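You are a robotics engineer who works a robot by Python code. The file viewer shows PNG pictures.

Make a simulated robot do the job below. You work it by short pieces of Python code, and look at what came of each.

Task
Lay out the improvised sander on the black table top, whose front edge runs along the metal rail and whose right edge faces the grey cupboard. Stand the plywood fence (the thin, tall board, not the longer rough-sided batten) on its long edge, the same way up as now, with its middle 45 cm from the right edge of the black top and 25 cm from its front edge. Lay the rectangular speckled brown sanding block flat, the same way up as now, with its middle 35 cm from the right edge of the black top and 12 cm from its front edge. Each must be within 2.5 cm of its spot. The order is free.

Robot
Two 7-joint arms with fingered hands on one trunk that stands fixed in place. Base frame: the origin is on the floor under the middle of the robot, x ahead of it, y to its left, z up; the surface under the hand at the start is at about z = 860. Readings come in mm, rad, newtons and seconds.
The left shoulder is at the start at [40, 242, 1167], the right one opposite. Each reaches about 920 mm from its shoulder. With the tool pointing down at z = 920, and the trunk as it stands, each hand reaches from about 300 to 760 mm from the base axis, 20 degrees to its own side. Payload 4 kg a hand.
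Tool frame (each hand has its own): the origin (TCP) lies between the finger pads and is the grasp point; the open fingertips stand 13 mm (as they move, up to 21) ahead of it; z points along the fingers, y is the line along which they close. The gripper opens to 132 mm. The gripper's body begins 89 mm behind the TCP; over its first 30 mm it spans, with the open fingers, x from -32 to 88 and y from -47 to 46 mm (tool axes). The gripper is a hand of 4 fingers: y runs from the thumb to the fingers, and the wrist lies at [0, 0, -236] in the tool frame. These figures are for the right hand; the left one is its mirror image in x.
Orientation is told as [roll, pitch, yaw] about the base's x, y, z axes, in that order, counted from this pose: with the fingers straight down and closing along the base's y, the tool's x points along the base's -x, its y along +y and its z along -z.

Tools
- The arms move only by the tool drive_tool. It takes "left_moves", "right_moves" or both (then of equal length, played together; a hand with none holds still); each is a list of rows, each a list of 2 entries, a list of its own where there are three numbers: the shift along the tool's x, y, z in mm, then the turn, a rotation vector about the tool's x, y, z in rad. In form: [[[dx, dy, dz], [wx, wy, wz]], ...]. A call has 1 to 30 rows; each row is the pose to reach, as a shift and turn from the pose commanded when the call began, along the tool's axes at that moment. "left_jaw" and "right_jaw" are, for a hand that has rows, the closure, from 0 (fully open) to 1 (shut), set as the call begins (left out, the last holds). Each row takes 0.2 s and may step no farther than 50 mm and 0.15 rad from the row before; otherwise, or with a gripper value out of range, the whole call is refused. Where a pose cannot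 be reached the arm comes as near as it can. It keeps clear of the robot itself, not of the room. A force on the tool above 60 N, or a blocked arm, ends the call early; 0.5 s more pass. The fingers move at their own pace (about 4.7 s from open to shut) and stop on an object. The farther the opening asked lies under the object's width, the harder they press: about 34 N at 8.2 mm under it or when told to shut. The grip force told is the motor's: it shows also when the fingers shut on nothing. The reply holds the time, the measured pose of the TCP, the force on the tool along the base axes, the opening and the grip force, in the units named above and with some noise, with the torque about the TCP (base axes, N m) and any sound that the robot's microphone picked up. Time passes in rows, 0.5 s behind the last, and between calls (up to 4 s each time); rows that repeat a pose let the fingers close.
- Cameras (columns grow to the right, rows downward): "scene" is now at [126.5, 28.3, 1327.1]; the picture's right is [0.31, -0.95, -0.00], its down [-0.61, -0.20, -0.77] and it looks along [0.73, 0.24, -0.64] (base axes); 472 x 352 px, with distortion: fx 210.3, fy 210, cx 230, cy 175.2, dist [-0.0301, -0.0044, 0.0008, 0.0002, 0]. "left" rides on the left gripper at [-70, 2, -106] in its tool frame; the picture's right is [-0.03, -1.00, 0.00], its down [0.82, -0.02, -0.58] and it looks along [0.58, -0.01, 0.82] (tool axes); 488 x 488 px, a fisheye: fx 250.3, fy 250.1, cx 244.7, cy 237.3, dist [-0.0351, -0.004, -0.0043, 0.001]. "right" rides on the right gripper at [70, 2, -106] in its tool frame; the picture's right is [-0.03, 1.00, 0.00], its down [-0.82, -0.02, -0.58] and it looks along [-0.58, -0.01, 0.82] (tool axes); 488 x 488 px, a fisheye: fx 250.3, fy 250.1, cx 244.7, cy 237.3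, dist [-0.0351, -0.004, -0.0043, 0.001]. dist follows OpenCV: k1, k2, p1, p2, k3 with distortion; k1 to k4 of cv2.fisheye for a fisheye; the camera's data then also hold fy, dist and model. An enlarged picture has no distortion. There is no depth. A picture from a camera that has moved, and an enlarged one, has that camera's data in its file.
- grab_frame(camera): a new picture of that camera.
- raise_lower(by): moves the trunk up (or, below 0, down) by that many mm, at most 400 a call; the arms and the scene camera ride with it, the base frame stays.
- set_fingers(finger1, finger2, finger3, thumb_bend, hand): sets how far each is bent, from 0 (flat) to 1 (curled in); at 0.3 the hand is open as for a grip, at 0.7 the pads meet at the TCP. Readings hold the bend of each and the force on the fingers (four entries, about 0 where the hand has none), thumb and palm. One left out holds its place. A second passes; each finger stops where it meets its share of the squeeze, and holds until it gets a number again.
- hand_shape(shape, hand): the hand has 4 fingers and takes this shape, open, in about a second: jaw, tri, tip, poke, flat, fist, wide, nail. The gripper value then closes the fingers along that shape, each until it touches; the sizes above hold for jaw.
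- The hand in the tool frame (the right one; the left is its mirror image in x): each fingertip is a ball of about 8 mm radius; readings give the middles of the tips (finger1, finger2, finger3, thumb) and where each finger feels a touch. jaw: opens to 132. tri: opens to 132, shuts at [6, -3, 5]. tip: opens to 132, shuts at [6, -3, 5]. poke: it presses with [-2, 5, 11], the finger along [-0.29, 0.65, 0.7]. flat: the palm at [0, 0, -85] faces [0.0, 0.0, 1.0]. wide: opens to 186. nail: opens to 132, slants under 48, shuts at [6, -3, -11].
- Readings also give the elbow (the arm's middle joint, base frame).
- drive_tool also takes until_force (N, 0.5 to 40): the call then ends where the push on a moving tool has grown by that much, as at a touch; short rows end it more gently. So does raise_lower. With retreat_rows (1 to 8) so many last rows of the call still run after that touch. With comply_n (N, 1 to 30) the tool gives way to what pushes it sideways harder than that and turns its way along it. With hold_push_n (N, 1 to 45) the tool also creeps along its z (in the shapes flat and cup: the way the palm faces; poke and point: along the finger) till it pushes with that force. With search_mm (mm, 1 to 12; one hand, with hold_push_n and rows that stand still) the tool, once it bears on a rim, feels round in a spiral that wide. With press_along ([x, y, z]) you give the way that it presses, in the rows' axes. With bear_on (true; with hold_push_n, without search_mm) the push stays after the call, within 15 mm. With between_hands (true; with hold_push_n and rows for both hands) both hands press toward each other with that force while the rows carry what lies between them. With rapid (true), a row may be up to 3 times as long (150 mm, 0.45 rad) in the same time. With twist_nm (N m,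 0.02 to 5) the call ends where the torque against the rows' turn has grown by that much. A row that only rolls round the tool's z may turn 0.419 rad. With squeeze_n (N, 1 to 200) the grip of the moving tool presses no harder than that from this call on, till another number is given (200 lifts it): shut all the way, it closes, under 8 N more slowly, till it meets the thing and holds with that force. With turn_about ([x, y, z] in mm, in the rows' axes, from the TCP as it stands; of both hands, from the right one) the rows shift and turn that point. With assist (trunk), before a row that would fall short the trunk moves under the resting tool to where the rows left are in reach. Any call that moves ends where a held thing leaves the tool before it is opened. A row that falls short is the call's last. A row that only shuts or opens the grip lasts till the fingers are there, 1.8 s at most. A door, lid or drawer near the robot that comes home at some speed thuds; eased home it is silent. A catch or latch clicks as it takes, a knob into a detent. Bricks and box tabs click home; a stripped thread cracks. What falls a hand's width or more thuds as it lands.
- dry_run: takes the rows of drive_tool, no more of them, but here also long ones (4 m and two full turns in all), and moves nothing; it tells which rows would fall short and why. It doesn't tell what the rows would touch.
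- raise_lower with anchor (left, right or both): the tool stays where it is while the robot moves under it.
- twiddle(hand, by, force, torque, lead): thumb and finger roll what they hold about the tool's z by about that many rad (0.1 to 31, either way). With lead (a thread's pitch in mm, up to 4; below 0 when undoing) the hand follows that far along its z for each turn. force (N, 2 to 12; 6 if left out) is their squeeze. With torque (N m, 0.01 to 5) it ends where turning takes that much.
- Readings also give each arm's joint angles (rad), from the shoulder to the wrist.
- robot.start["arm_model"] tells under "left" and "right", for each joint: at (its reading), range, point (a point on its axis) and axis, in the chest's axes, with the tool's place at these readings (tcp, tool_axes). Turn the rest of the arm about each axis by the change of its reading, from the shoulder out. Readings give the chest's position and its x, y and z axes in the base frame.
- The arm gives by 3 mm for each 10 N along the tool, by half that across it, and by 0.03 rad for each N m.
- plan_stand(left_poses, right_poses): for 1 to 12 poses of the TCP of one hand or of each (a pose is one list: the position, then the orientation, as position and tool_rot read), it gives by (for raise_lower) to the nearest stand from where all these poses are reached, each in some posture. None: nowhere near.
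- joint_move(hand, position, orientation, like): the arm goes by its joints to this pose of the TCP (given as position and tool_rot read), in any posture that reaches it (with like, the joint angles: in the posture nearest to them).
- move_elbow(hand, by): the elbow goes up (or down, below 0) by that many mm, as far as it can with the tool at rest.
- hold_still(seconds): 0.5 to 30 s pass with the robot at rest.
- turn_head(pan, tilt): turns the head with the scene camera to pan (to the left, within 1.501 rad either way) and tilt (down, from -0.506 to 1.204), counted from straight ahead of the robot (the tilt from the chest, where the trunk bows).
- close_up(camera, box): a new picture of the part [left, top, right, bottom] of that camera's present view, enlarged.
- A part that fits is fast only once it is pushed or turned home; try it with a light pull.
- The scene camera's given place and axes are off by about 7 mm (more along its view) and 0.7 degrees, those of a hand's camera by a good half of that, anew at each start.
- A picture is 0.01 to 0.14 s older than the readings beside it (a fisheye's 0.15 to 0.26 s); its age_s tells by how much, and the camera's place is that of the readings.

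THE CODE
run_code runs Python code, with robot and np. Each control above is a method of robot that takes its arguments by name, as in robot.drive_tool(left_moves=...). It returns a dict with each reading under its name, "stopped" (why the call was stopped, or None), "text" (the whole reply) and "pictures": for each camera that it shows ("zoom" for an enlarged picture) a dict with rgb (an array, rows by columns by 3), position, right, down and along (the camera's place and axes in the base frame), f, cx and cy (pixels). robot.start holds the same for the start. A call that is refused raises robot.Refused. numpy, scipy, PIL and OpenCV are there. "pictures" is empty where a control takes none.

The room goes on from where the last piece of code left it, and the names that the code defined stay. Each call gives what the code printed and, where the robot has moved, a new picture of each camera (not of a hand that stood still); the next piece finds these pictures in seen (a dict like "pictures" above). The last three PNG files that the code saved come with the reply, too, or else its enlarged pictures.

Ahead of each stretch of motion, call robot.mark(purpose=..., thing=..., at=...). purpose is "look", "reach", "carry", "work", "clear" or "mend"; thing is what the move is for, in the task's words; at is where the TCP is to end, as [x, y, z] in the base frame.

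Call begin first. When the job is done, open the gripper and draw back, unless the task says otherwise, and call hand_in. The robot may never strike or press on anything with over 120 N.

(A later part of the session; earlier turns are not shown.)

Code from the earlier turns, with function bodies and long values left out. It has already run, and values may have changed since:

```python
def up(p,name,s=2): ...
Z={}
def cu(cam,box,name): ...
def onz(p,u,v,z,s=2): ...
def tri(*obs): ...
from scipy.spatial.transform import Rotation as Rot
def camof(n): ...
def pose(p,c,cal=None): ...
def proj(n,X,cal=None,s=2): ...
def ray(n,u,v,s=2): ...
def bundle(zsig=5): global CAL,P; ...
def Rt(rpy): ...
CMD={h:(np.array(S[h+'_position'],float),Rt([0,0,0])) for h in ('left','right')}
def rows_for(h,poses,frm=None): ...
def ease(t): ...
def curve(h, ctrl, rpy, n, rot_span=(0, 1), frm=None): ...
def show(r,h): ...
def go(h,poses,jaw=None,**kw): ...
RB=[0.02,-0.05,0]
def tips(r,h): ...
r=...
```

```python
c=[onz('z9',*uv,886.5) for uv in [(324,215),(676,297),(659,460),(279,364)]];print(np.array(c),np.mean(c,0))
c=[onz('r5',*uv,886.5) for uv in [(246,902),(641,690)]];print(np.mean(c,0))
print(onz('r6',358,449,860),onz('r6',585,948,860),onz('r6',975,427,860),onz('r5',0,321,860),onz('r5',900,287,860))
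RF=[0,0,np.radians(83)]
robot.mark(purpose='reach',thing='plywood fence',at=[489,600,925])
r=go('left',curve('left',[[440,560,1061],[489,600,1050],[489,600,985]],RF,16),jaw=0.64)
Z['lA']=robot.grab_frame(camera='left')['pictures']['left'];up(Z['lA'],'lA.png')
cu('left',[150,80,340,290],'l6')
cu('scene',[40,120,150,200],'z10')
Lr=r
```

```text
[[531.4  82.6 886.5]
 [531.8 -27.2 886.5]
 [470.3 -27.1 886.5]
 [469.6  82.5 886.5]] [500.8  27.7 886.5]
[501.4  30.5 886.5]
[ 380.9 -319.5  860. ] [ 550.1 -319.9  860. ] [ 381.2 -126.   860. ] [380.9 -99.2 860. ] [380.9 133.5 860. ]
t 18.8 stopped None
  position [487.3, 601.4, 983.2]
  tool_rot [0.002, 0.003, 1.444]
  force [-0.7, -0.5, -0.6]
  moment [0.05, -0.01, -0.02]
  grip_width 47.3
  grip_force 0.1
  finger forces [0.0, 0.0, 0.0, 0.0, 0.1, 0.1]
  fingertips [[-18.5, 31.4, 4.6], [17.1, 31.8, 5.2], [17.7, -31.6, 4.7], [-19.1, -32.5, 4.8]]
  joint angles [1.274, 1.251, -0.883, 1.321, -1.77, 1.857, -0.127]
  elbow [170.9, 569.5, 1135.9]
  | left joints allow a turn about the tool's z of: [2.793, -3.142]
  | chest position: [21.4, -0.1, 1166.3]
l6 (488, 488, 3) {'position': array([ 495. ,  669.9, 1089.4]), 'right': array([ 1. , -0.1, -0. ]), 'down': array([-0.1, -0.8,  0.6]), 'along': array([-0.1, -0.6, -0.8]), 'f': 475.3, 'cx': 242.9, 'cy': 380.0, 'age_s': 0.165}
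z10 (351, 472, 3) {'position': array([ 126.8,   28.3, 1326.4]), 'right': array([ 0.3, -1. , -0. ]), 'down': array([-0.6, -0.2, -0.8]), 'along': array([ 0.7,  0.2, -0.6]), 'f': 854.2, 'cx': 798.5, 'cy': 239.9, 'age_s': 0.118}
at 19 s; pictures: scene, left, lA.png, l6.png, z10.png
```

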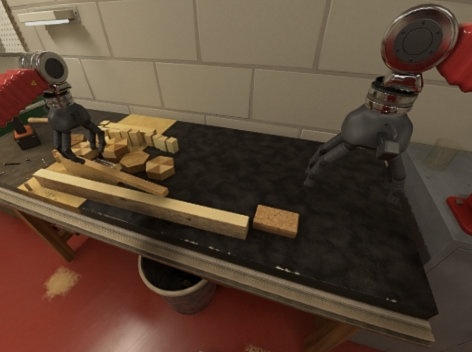

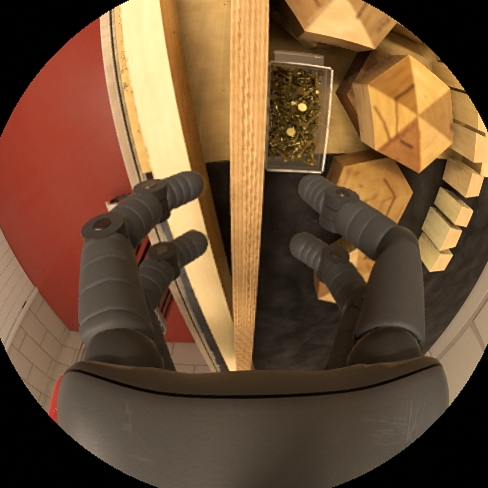

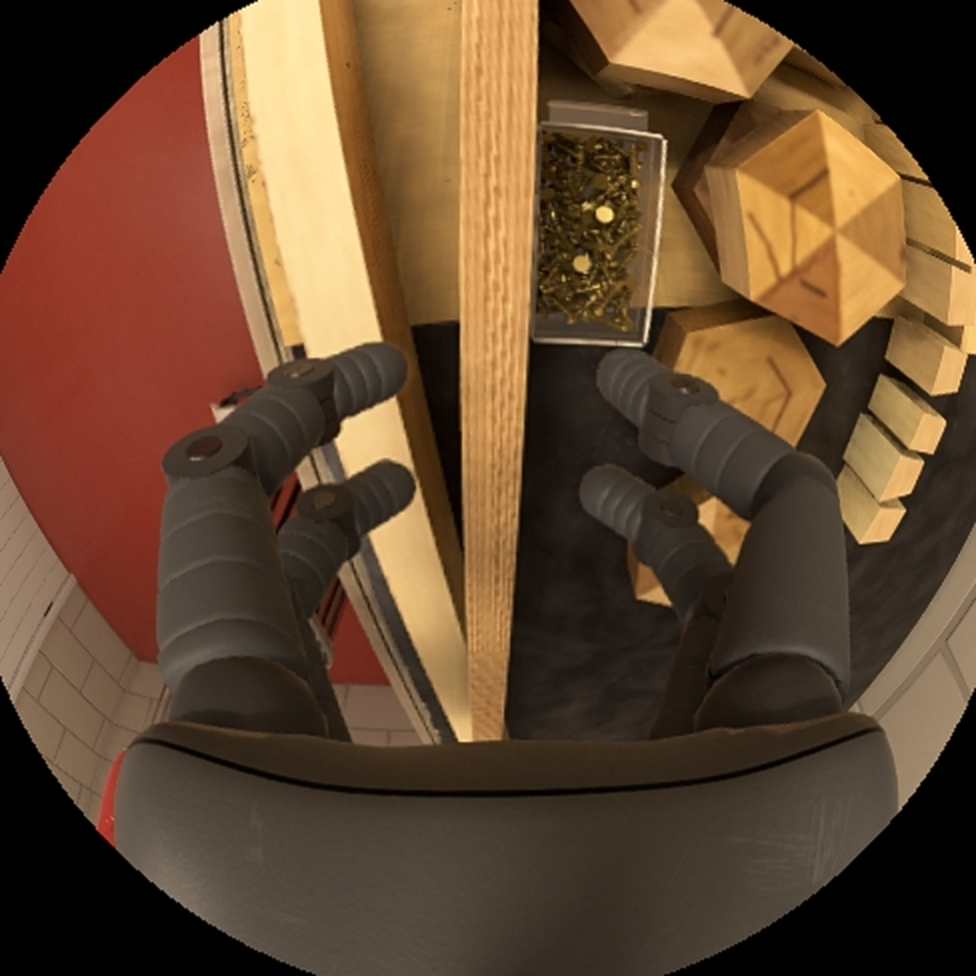

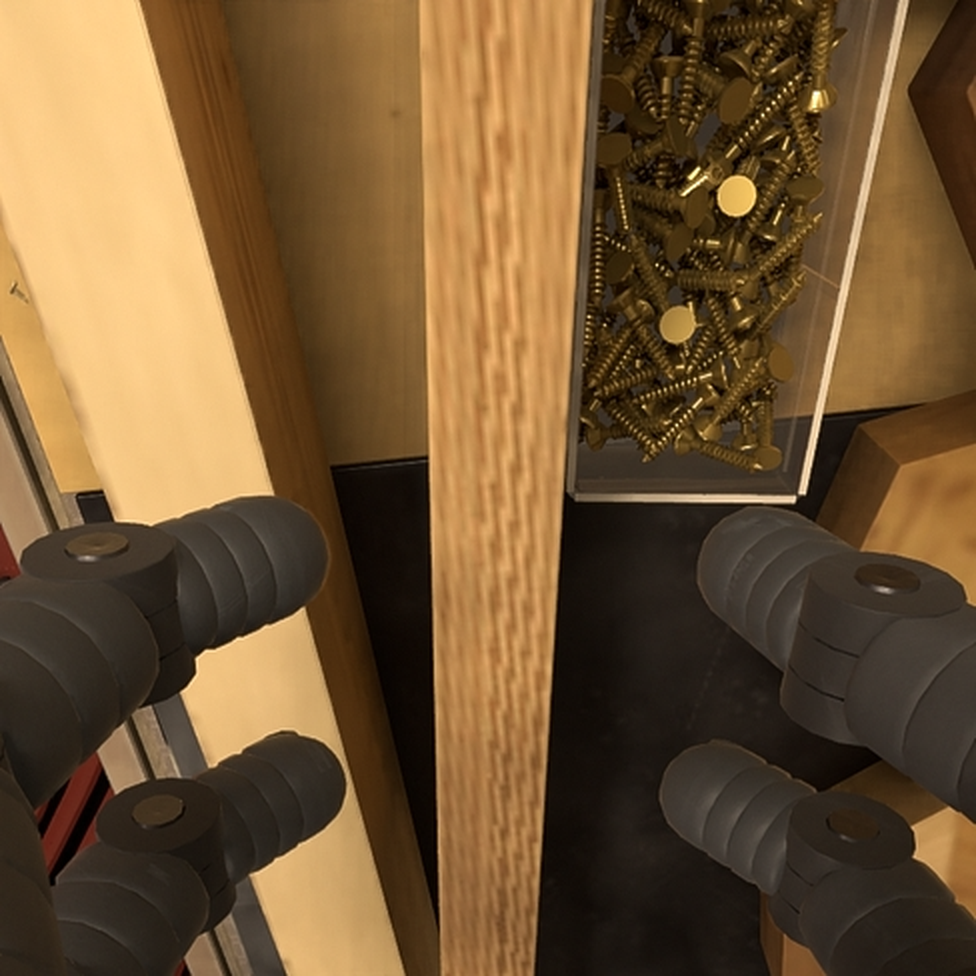

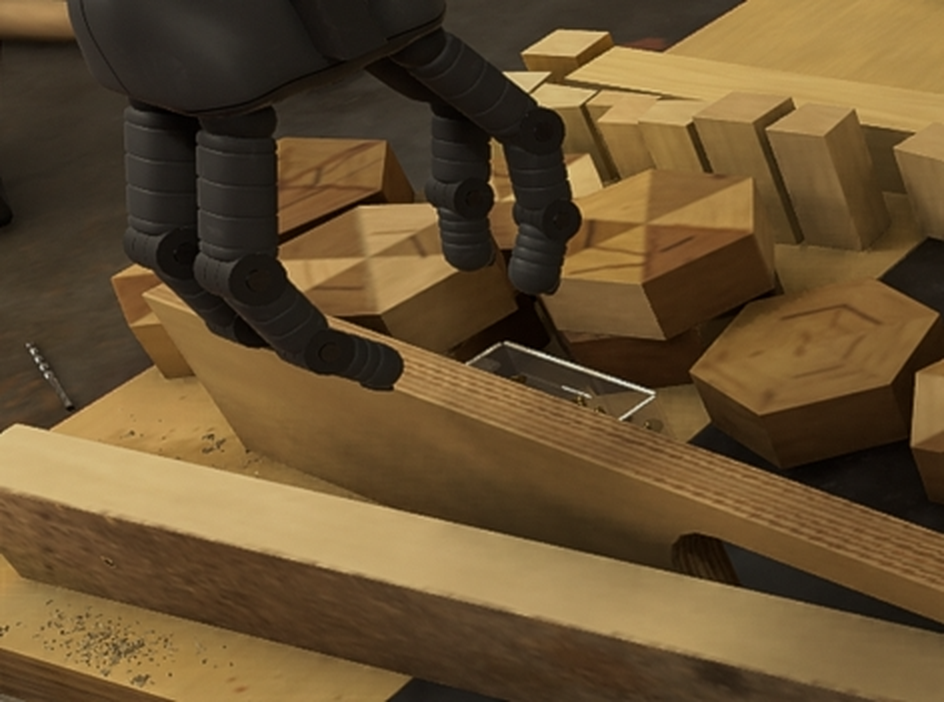

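```python
for X in tips(Lr,'left'): print(X,proj('l6',X),proj('z10',X))
a=[onz('l6',*uv,941) for uv in [(419,0),(592,0),(441,975),(535,975)]];print(np.array(a))
m1=(a[0]+a[1])/2;m2=(a[2]+a[3])/2;print(m1,m2,np.degrees(np.arctan2(*(m1-m2)[:2])),'x at 600',np.interp(600,[m2[1],m1[1]],[m2[0],m1[0]]))
print('box',onz('l6',574,497,894),onz('l6',803,497,894),tri(('l6',803,497),('z10',655,393)))
print('batten',onz('l6',272,490,913))
print('left end',onz('z10',143,294,941),onz('z10',161,284,941),onz('z10',247,451,860))
print('notch',onz('z10',700,533,924))
print('hex stack',tri(('z10',642,284),('lA',745,292)),onz('z10',381,313,930))
cu('left',[190,0,330,60],'l7')
```

```text
[458.5 623.7 978.6] [245.2 564.2] [300.9 335.9]
[453.6 588.4 978.1] [274.1 786. ] [367.2 362.9]
[516.4 579.8 978.5] [699.5 799. ] [525.8 271.1]
[521.9 616.2 978.3] [749.7 569.1] [460.9 247.8]
[[486.5 678.8 941. ]
 [507.7 676.5 941. ]
 [465.4 503.8 941. ]
 [487.  501.7 941. ]]
[497.1 677.6 941. ] [476.2 502.7 941. ] 6.82719682570539 x at 600 487.80796648929004
box [504.3 596.4 894. ] [552.5 591.3 894. ] (array([552.8, 590.8, 892.8]), array([0., 0.]))
batten [446.1 611.  913. ]
left end [496.5 774.9 941. ] [504.3 774.7 941. ] [495.6 773.4 860. ]
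notch [460.4 476.4 924. ]
hex stack (array([589.4, 621. , 916.2]), array([2.1, 2.1])) [526.6 689.3 930. ]
l7 (488, 488, 3) {'position': array([ 495. ,  669.9, 1089.4]), 'right': array([ 1. , -0.1, -0. ]), 'down': array([-0.1, -0.8,  0.6]), 'along': array([-0.1, -0.6, -0.8]), 'f': 504.3, 'cx': 183.6, 'cy': 890.6, 'age_s': 0.165}
at 19 s; pictures: l7.png
```

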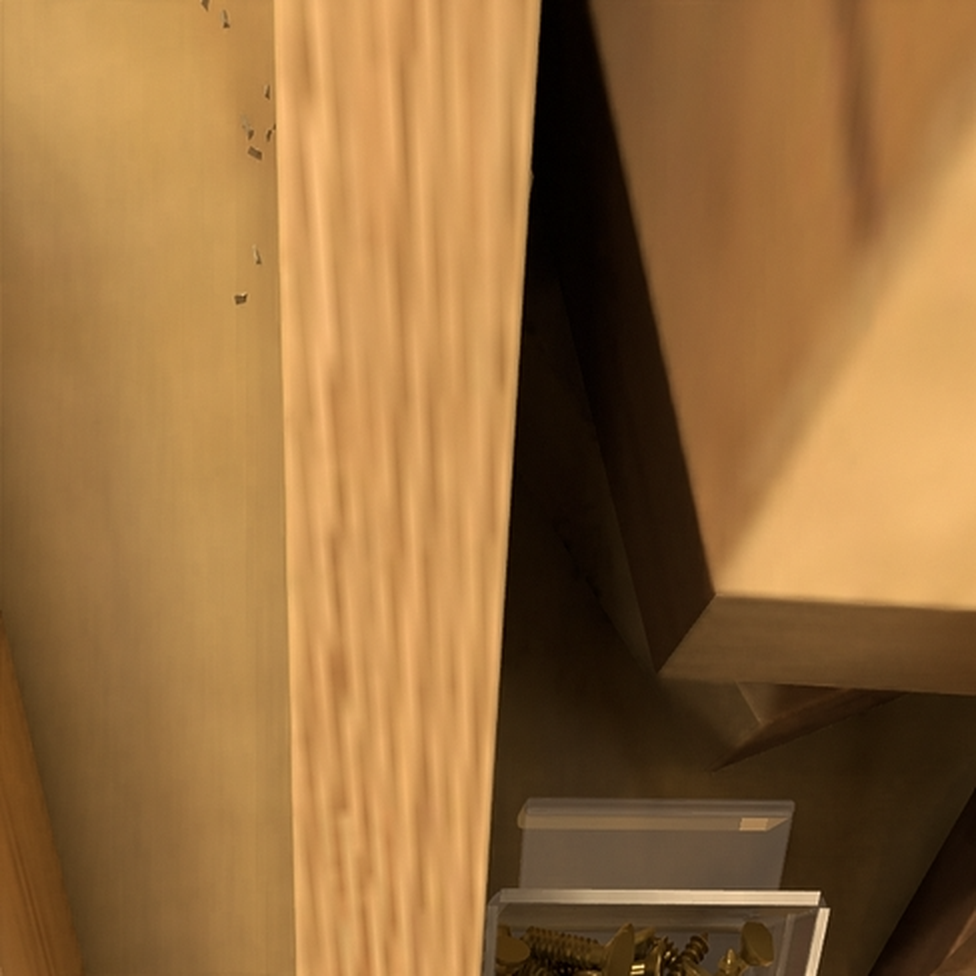

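```python
print(tri(('l7',716,595),('l5',331,293),('z10',381,313)))
RF=[0,0,np.radians(83.3)]
r=go('left',curve('left',[[486.7,600,924]],RF,6))
if not r['stopped']:
    r=go('left',[CMD['left']]*2,jaw=1,squeeze_n=28)
    Gf=r
    cu('left',[150,80,340,290],'l8')
    cu('scene',[40,120,180,210],'z11')
```

```text
(array([538.2, 708.1, 917.9]), array([0.5, 1. , 0.7]))
t 21.1 stopped None
  position [484.4, 600.5, 924.9]
  tool_rot [0.002, 0.002, 1.451]
  force [-0.6, -0.8, 0.5]
  moment [0.01, 0.03, 0.0]
  grip_width 47.3
  grip_force 0.0
  finger forces [0.0, 0.6, 0.0, 0.0, 0.1, 0.1]
  fingertips [[-18.5, 31.4, 4.6], [17.8, 30.8, 5.7], [17.7, -31.6, 4.7], [-19.1, -32.5, 4.8]]
  joint angles [1.147, 1.276, -0.908, 1.346, -1.747, 1.712, -0.11]
  elbow [160.1, 576.0, 1119.9]
  | left joints allow a turn about the tool's z of: [2.793, -3.142]
  | chest position: [21.2, -0.2, 1166.3]
t 23.1 stopped None
  position [485.4, 601.6, 923.5]
  tool_rot [0.002, 0.0, 1.451]
  force [1.5, -0.1, -0.2]
  moment [0.04, -0.07, 0.02]
  grip_width 17.6
  grip_force 27.6
  finger forces [25.4, 24.0, 24.7, 0.0, 25.5, 0.0]
  fingertips [[-17.8, 15.1, 5.3], [17.0, 16.7, 4.0], [18.5, -14.8, 5.3], [-18.0, -14.6, 4.9]]
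  joint angles [1.147, 1.274, -0.908, 1.344, -1.749, 1.71, -0.11]
  elbow [159.2, 574.0, 1122.1]
  | left joints allow a turn about the tool's z of: [2.793, -3.142]
  | chest position: [21.5, -0.1, 1166.2]
l8 (488, 488, 3) {'position': array([ 492.4,  672.1, 1028.7]), 'right': array([ 1. , -0.1, -0. ]), 'down': array([-0.1, -0.8,  0.6]), 'along': array([-0.1, -0.6, -0.8]), 'f': 475.3, 'cx': 242.9, 'cy': 380.0, 'age_s': 0.187}
z11 (351, 472, 3) {'position': array([ 126.9,   28.3, 1326.3]), 'right': array([ 0.3, -1. , -0. ]), 'down': array([-0.6, -0.2, -0.8]), 'along': array([ 0.7,  0.2, -0.6]), 'f': 677.5, 'cx': 633.2, 'cy': 210.0, 'age_s': 0.107}
at 23 s; pictures: scene, left, l8.png, z11.png
```

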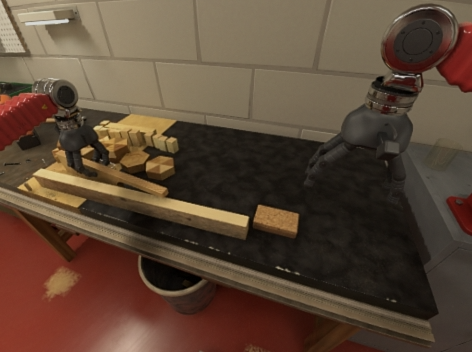

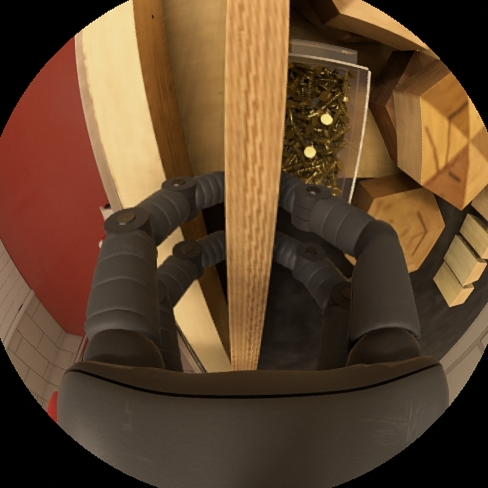

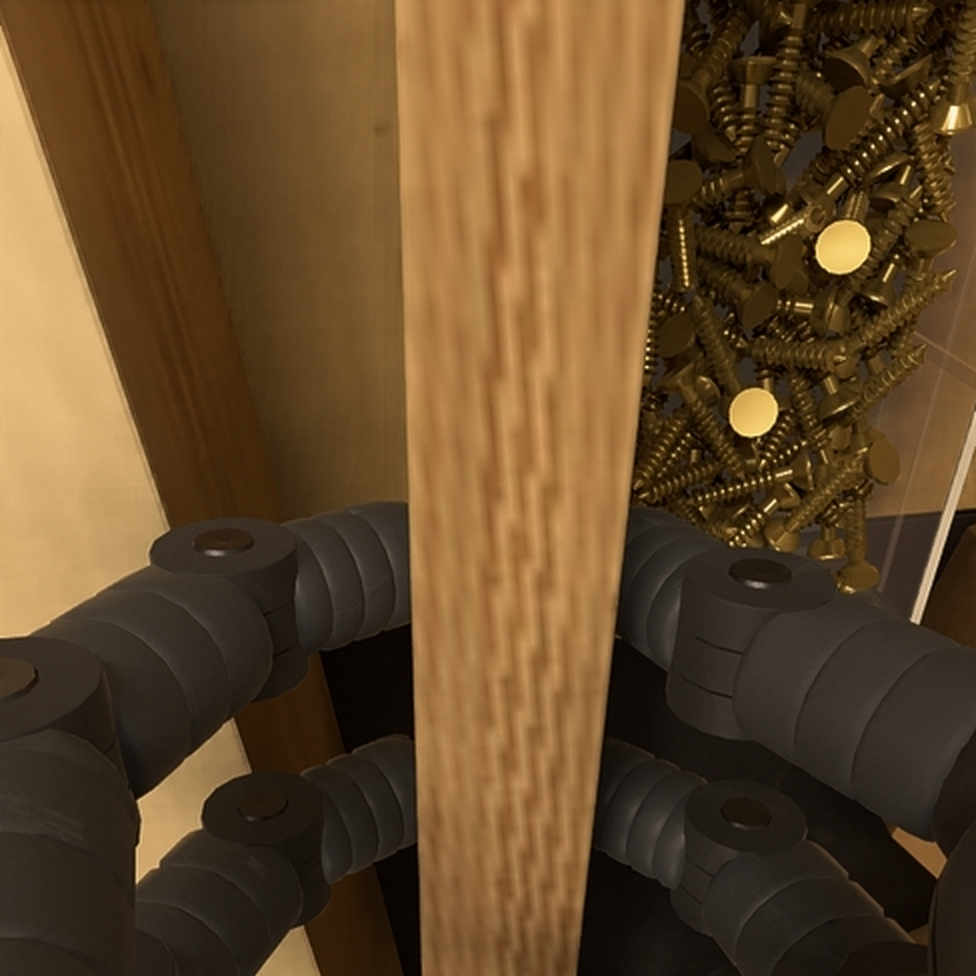

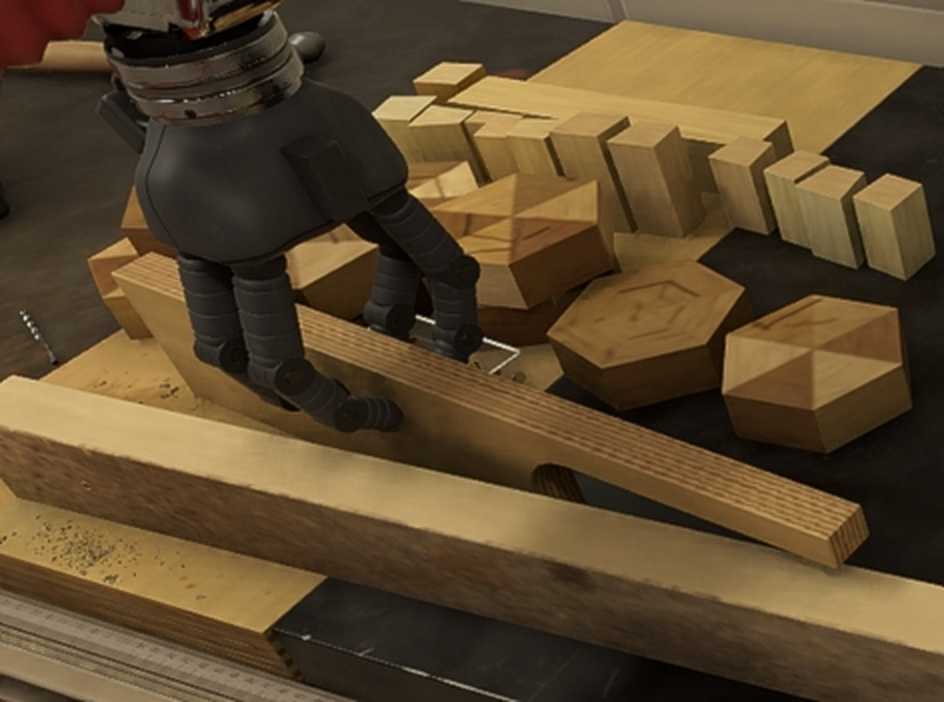

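```python
c=np.array([onz('z11',*uv,941) for uv in [(111,274),(151,252),(860,504),(830,537)]]);mid=c.mean(0);print(c,mid)
off=np.linalg.norm(mid[:2]-np.array([488,601.3]));print('offset',off)
TX,TY=630.0,129.5+off
RP=[0,0,np.radians(90)]
def route(h,pts,rpy,n,rad,rot_span):
    p0,Rc=CMD[h];W=[p0]+[np.array(p,float) for p in pts];X=[p0]
    for i in range(1,len(W)-1):
        a,b,c=W[i-1],W[i],W[i+1];ra,rc=rad[i-1]
        s=b+(a-b)/np.linalg.norm(a-b)*ra;e=b+(c-b)/np.linalg.norm(c-b)*rc
        X+=[(1-t)**2*s+2*t*(1-t)*b+t*t*e for t in np.linspace(0,1,30)]
    X.append(W[-1]);X=np.array(X);L=np.r_[0,np.cumsum(np.linalg.norm(np.diff(X,axis=0),axis=1))]
    w=Rot.from_matrix(Rc.T@Rt(rpy)).as_rotvec();out=[]
    for i in range(1,n+1):
        s=ease(i/n)*L[-1];a=ease(np.clip((i/n-rot_span[0])/(rot_span[1]-rot_span[0]),0,1))
        out.append((np.array([np.interp(s,L,X[:,k]) for k in range(3)]),Rc@Rot.from_rotvec(w*a).as_matrix()))
    return out
ps=route('left',[[483,600,1025],[TX,TY,1005],[TX,TY,936]],RP,28,[(35,70),(70,35)],(.3,.75))
t=robot.dry_run(left_moves=rows_for('left',ps))['text'];print(t)
if t.startswith('every') and 45<off<65:
    robot.mark(purpose='carry',thing='plywood fence',at=[TX,TY,923])
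    r=go('left',ps)
    cu('scene',[150,110,350,230],'z12')
    cu('left',[150,80,340,290],'l9')
    Z['rB']=robot.grab_frame(camera='right')['pictures']['right'];up(Z['rB'],'rB.png')
```

```text
[[495.2 774.7 941. ]
 [517.  773.8 941. ]
 [464.1 319.4 941. ]
 [443.6 320.7 941. ]] [480.  547.2 941. ]
offset 54.740972213301056
every row is in reach
left fingertips at the last pose, as now bent (base frame): [[612.0, 203.0, 931.0], [612.0, 167.0, 932.0], [643.0, 167.0, 931.0], [643.0, 203.0, 931.0]]
t 29.2 stopped None
  position [627.6, 184.6, 936.8]
  tool_rot [0.004, 0.0, 1.567]
  force [-0.3, 0.1, -3.7]
  moment [-0.02, 0.01, 0.03]
  grip_width 17.7
  grip_force 28.3
  finger forces [25.7, 24.5, 24.9, 0.0, 25.5, 0.0]
  fingertips [[-17.9, 15.0, 3.9], [17.0, 16.7, 4.0], [18.5, -14.8, 5.3], [-18.0, -14.6, 4.9]]
  joint angles [1.539, 0.48, -1.351, 1.234, -1.717, 1.698, 0.731]
  elbow [365.7, 380.4, 1137.7]
  | left joints allow a turn about the tool's z of: [3.665, -2.269]
  | chest position: [22.2, -0.6, 1167.6]
z12 (351, 472, 3) {'position': array([ 127.1,   28.3, 1327.5]), 'right': array([ 0.3, -1. , -0. ]), 'down': array([-0.6, -0.2, -0.8]), 'along': array([ 0.7,  0.2, -0.6]), 'f': 490.3, 'cx': 188.0, 'cy': 188.0, 'age_s': 0.098}
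l9 (488, 488, 3) {'position': array([ 627.8,  255. , 1041.7]), 'right': array([ 1.,  0., -0.]), 'down': array([ 0. , -0.8,  0.6]), 'along': array([ 0. , -0.6, -0.8]), 'f': 475.3, 'cx': 242.9, 'cy': 380.0, 'age_s': 0.178}
at 29 s; pictures: scene, left, z12.png, l9.png, rB.png
```

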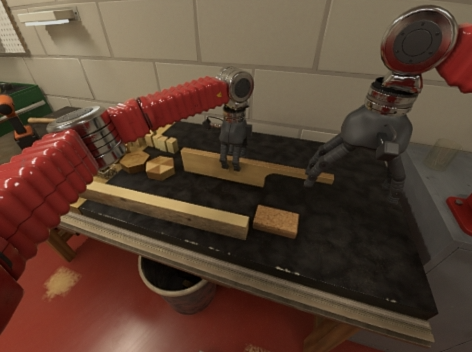

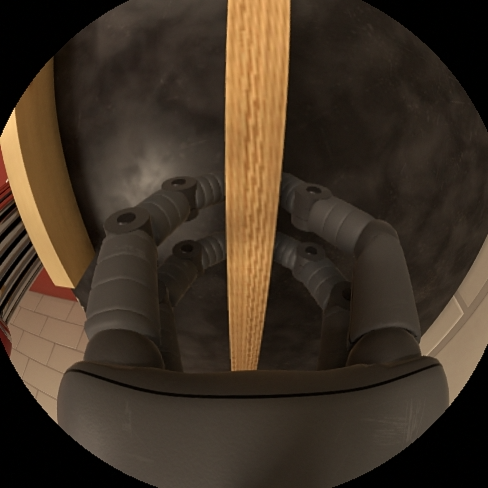

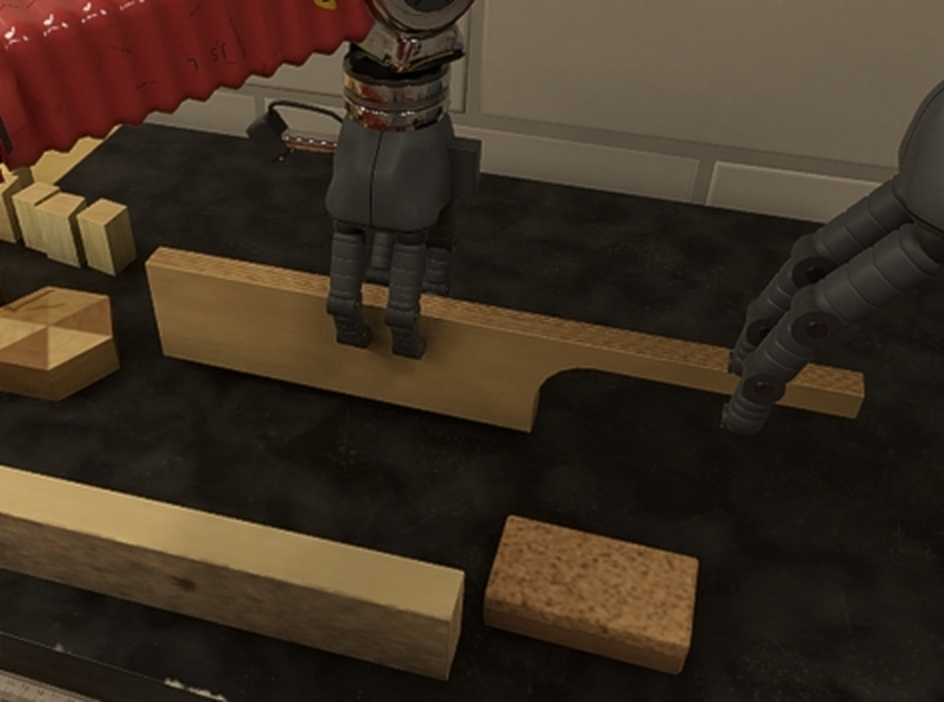

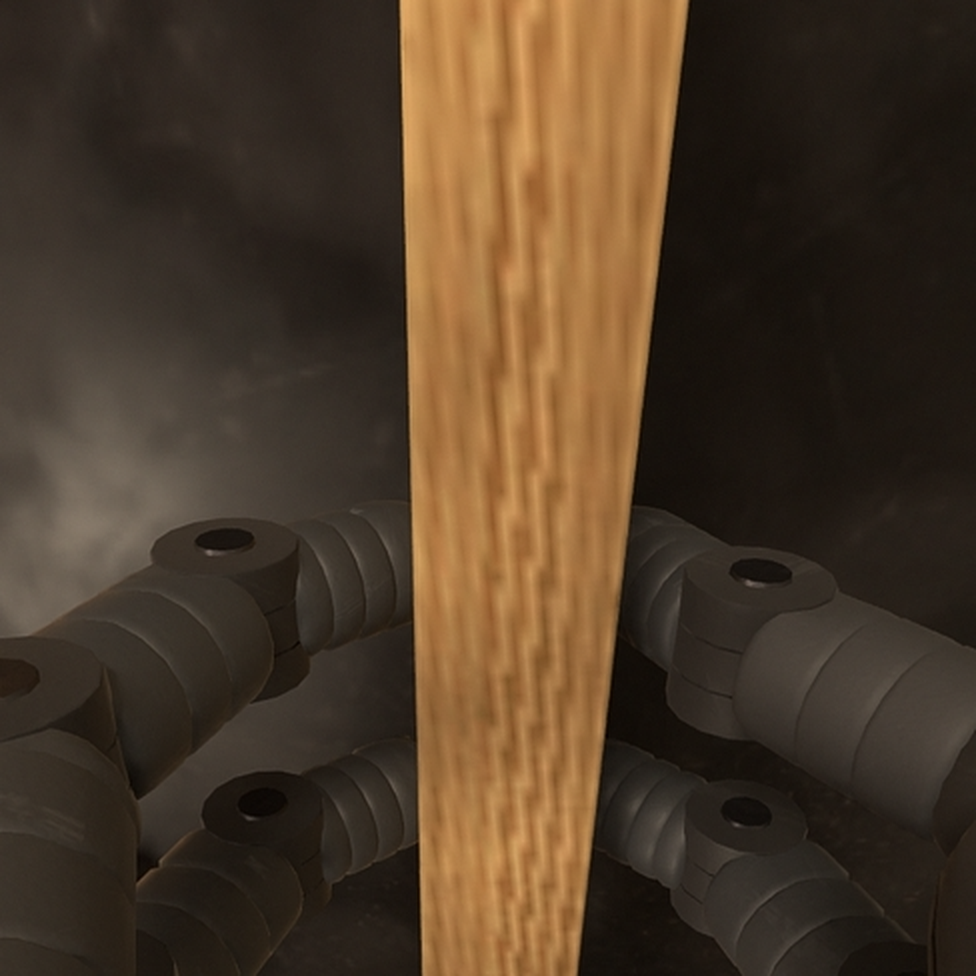

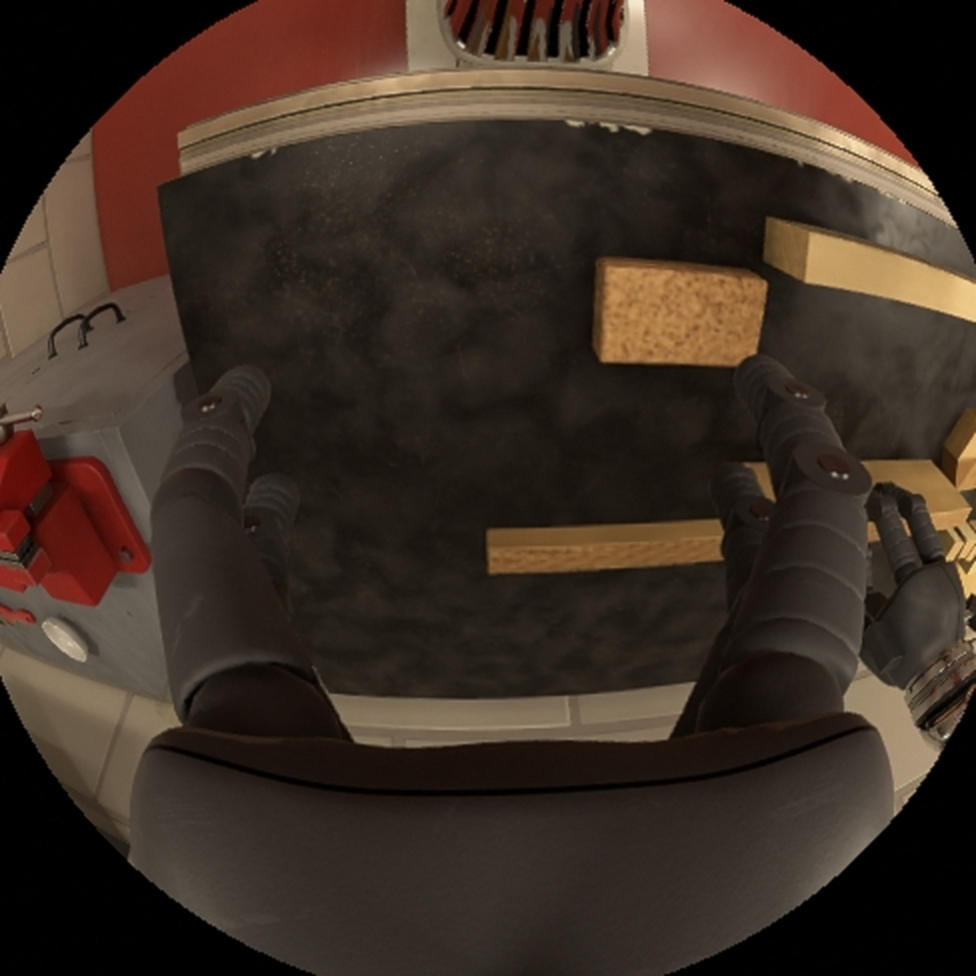

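```python
c=np.array([onz('z12',*uv,954) for uv in [(146,262),(160,247),(863,373),(864,397)]]);mid=c.mean(0);print(c,mid)
print(tri(('z12',864,397),('rB',488,549)),tri(('z12',162,355),('rB',930,460)))
if np.hypot(mid[0]-630.5,mid[1]-129.5)<6:
    r=go('left',[([TX,TY,z],Rt(RP)) for z in (931.5,927.5,925,923,921.5,920,918.5)],until_force=4.5)
```

```text
[[620.  361.1 954. ]
 [640.  360.9 954. ]
 [643.8 -99.8 954. ]
 [621.2 -99.3 954. ]] [631.2 130.7 954. ]
(array([618.3, -98.1, 956.9]), array([0.7, 0.7])) (array([623.2, 364.6, 868.9]), array([0.2, 0.2]))
t 31.1 stopped stopped in row 7 (left hand): the force on the tool changed by as much as was asked; the commanded pose now lies on the row's line, as far along as the tool got
  position [627.9, 184.6, 922.6]
  tool_rot [0.005, -0.002, 1.567]
  force [1.3, 0.5, -2.6]
  moment [0.01, -0.01, -0.02]
  grip_width 17.6
  grip_force 28.1
  finger forces [26.5, 25.0, 25.1, 0.0, 26.0, 0.0]
  fingertips [[-17.9, 15.0, 3.9], [17.0, 16.7, 4.0], [18.5, -14.8, 5.3], [-18.0, -14.6, 4.9]]
  joint angles [1.522, 0.48, -1.36, 1.236, -1.728, 1.681, 0.731]
  elbow [364.5, 380.5, 1132.7]
  | left joints allow a turn about the tool's z of: [3.665, -2.269]
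  | chest position: [22.2, -0.6, 1167.6]
  | stopped in row 7 (left hand): the force on the tool changed by as much as was asked; the commanded pose now lies on the row's line, as far along as the tool got
at 31 s; pictures: scene, left
```

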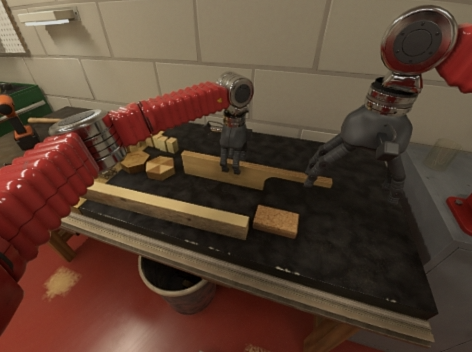

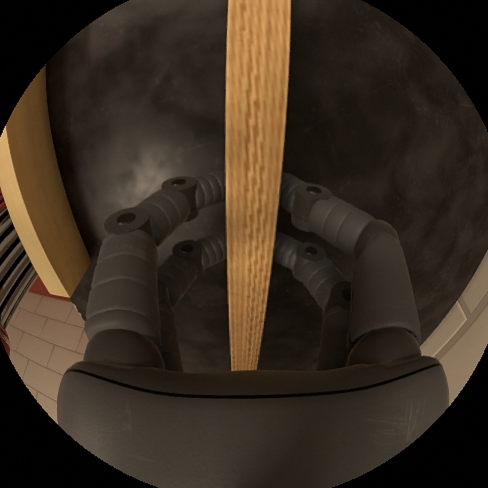

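```python
robot.mark(purpose='clear',thing='plywood fence',at=[480,400,1040])
p,R=CMD['left']
r=go('left',[(p-[0,0,.7],R)]*5,jaw=0.56)
if r['left_grip_width']>48:
    ps=route('left',[[p[0],p[1],1030],[480,400,1040]],RP,14,[(45,70)],(0,1))
    t=robot.dry_run(left_moves=rows_for('left',ps))['text'];print(t)
    if t.startswith('every'):
        r=go('left',ps)
        cu('scene',[165,120,345,250],'z13')
        cu('scene',[20,110,190,220],'z14')
        Z['rC']=robot.grab_frame(camera='right')['pictures']['right'];up(Z['rC'],'rC.png')
```

```text
t 33.5 stopped None
  position [628.6, 184.8, 921.8]
  tool_rot [0.004, -0.002, 1.567]
  force [-1.1, -0.4, 0.3]
  moment [0.01, 0.02, -0.04]
  grip_width 57.8
  grip_force 0.1
  finger forces [0.0, 0.0, 0.0, 0.0, 0.0, 0.0]
  fingertips [[-18.2, 37.0, 5.2], [18.0, 37.3, 5.2], [17.8, -37.0, 4.9], [-18.2, -37.4, 4.8]]
  joint angles [1.52, 0.483, -1.36, 1.237, -1.728, 1.679, 0.731]
  elbow [365.9, 381.2, 1132.2]
  | left joints allow a turn about the tool's z of: [3.665, -2.269]
  | chest position: [22.0, -0.7, 1167.6]
every row is in reach
left fingertips at the last pose, as now bent (base frame): [[442.0, 418.0, 1034.0], [442.0, 382.0, 1034.0], [516.0, 382.0, 1035.0], [516.0, 418.0, 1035.0]]
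t 36.7 stopped None
  position [479.3, 400.0, 1039.1]
  tool_rot [-0.003, -0.001, 1.575]
  force [-0.2, -0.2, 0.2]
  moment [0.01, 0.01, 0.01]
  grip_width 58.1
  grip_force 0.1
  finger forces [0.0, 0.0, 0.0, 0.1, 0.0, 0.1]
  fingertips [[-18.2, 37.0, 5.2], [18.0, 37.3, 5.2], [17.8, -37.0, 4.9], [-18.2, -37.4, 4.8]]
  joint angles [1.719, 1.175, -1.351, 1.778, -1.485, 1.84, 0.621]
  elbow [200.2, 560.3, 1186.6]
  | left joints allow a turn about the tool's z of: [3.491, -2.269]
  | chest position: [21.1, 0.2, 1168.3]
z13 (351, 472, 3) {'position': array([ 126.3,   28.2, 1328.3]), 'right': array([ 0.3, -1. , -0. ]), 'down': array([-0.6, -0.2, -0.8]), 'along': array([ 0.7,  0.2, -0.6]), 'f': 545.3, 'cx': 169.6, 'cy': 149.6, 'age_s': 0.107}
z14 (351, 472, 3) {'position': array([ 126.3,   28.2, 1328.3]), 'right': array([ 0.3, -1. , -0. ]), 'down': array([-0.6, -0.2, -0.8]), 'along': array([ 0.7,  0.2, -0.6]), 'f': 552.8, 'cx': 577.2, 'cy': 204.1, 'age_s': 0.107}
at 37 s; pictures: scene, left, z13.png, z14.png, rC.png
```

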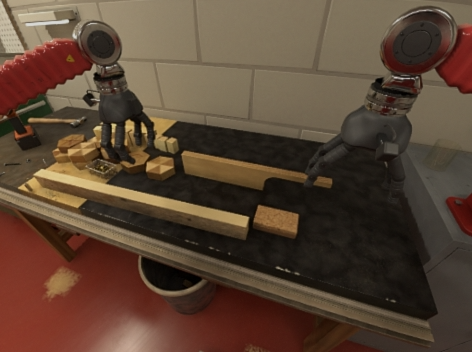

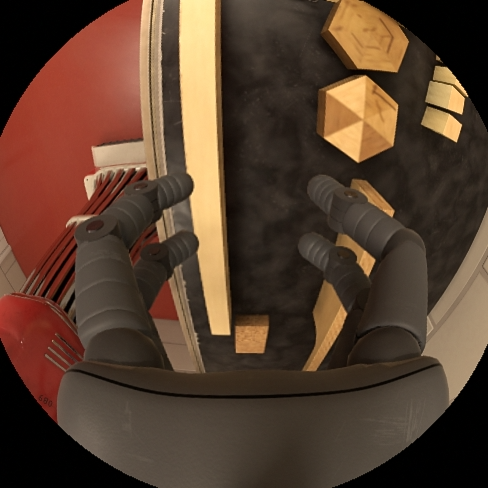

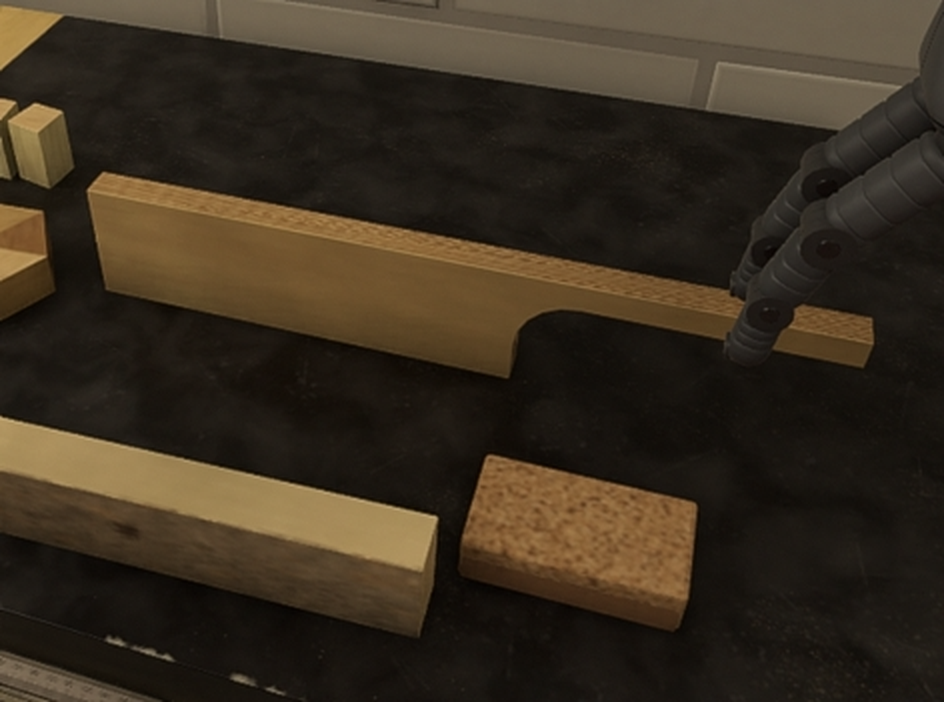

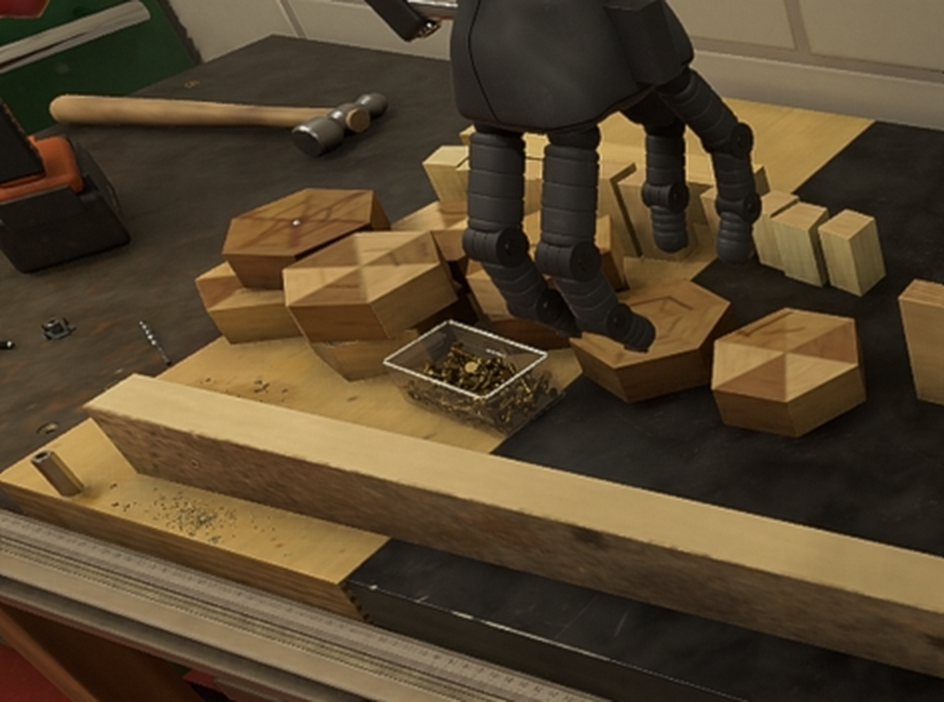

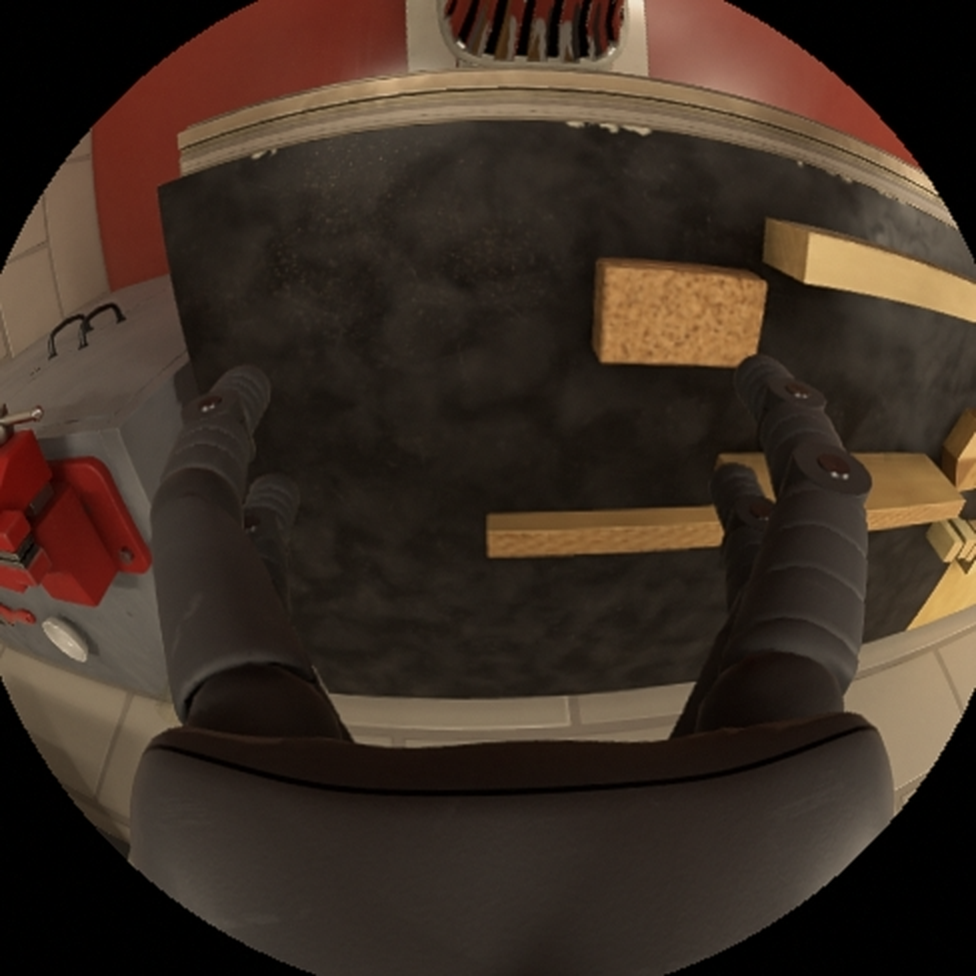

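```python
E=np.array([380.6,-320.5,0])
print('fence',np.mean([onz('z13',*uv,941) for uv in [(88,190),(104,172),(873,317),(873,343)]],0)-E)
print('block',np.mean([onz('z13',*uv,886.5) for uv in [(487,454),(698,502),(688,599),(461,543)]],0)-E)
print('fence, right cam',(onz('rC',488,545,941)+onz('rC',961,508,941))/2-onz('rC',159,188,860))
print('batten',onz('z13',438,518,913)-P['batten top back'],onz('z14',84,406,913)-P['batten L front'])
print('box',onz('z14',546,354,893)-P['box corner'],'hex',onz('z14',795,437,860)-P['hex bottom a'],onz('z14',367,304,918)-[538.2,708.1,917.9])
```

```text
fence [250.7 451.3 941. ]
block [120.7 347.9 886.5]
fence, right cam [246.9 448.5  81. ]
batten [-0.6 -0.7  0.3] [-1.  -0.7  0.5]
box [ 1.   3.  -1.2] hex [ 0.3  2.  -0.6] [-1.6  1.3  0.1]
at 37 s; pictures: none, as the robot has not moved
```

Request:
hand_in()

```text
Handed in.
```

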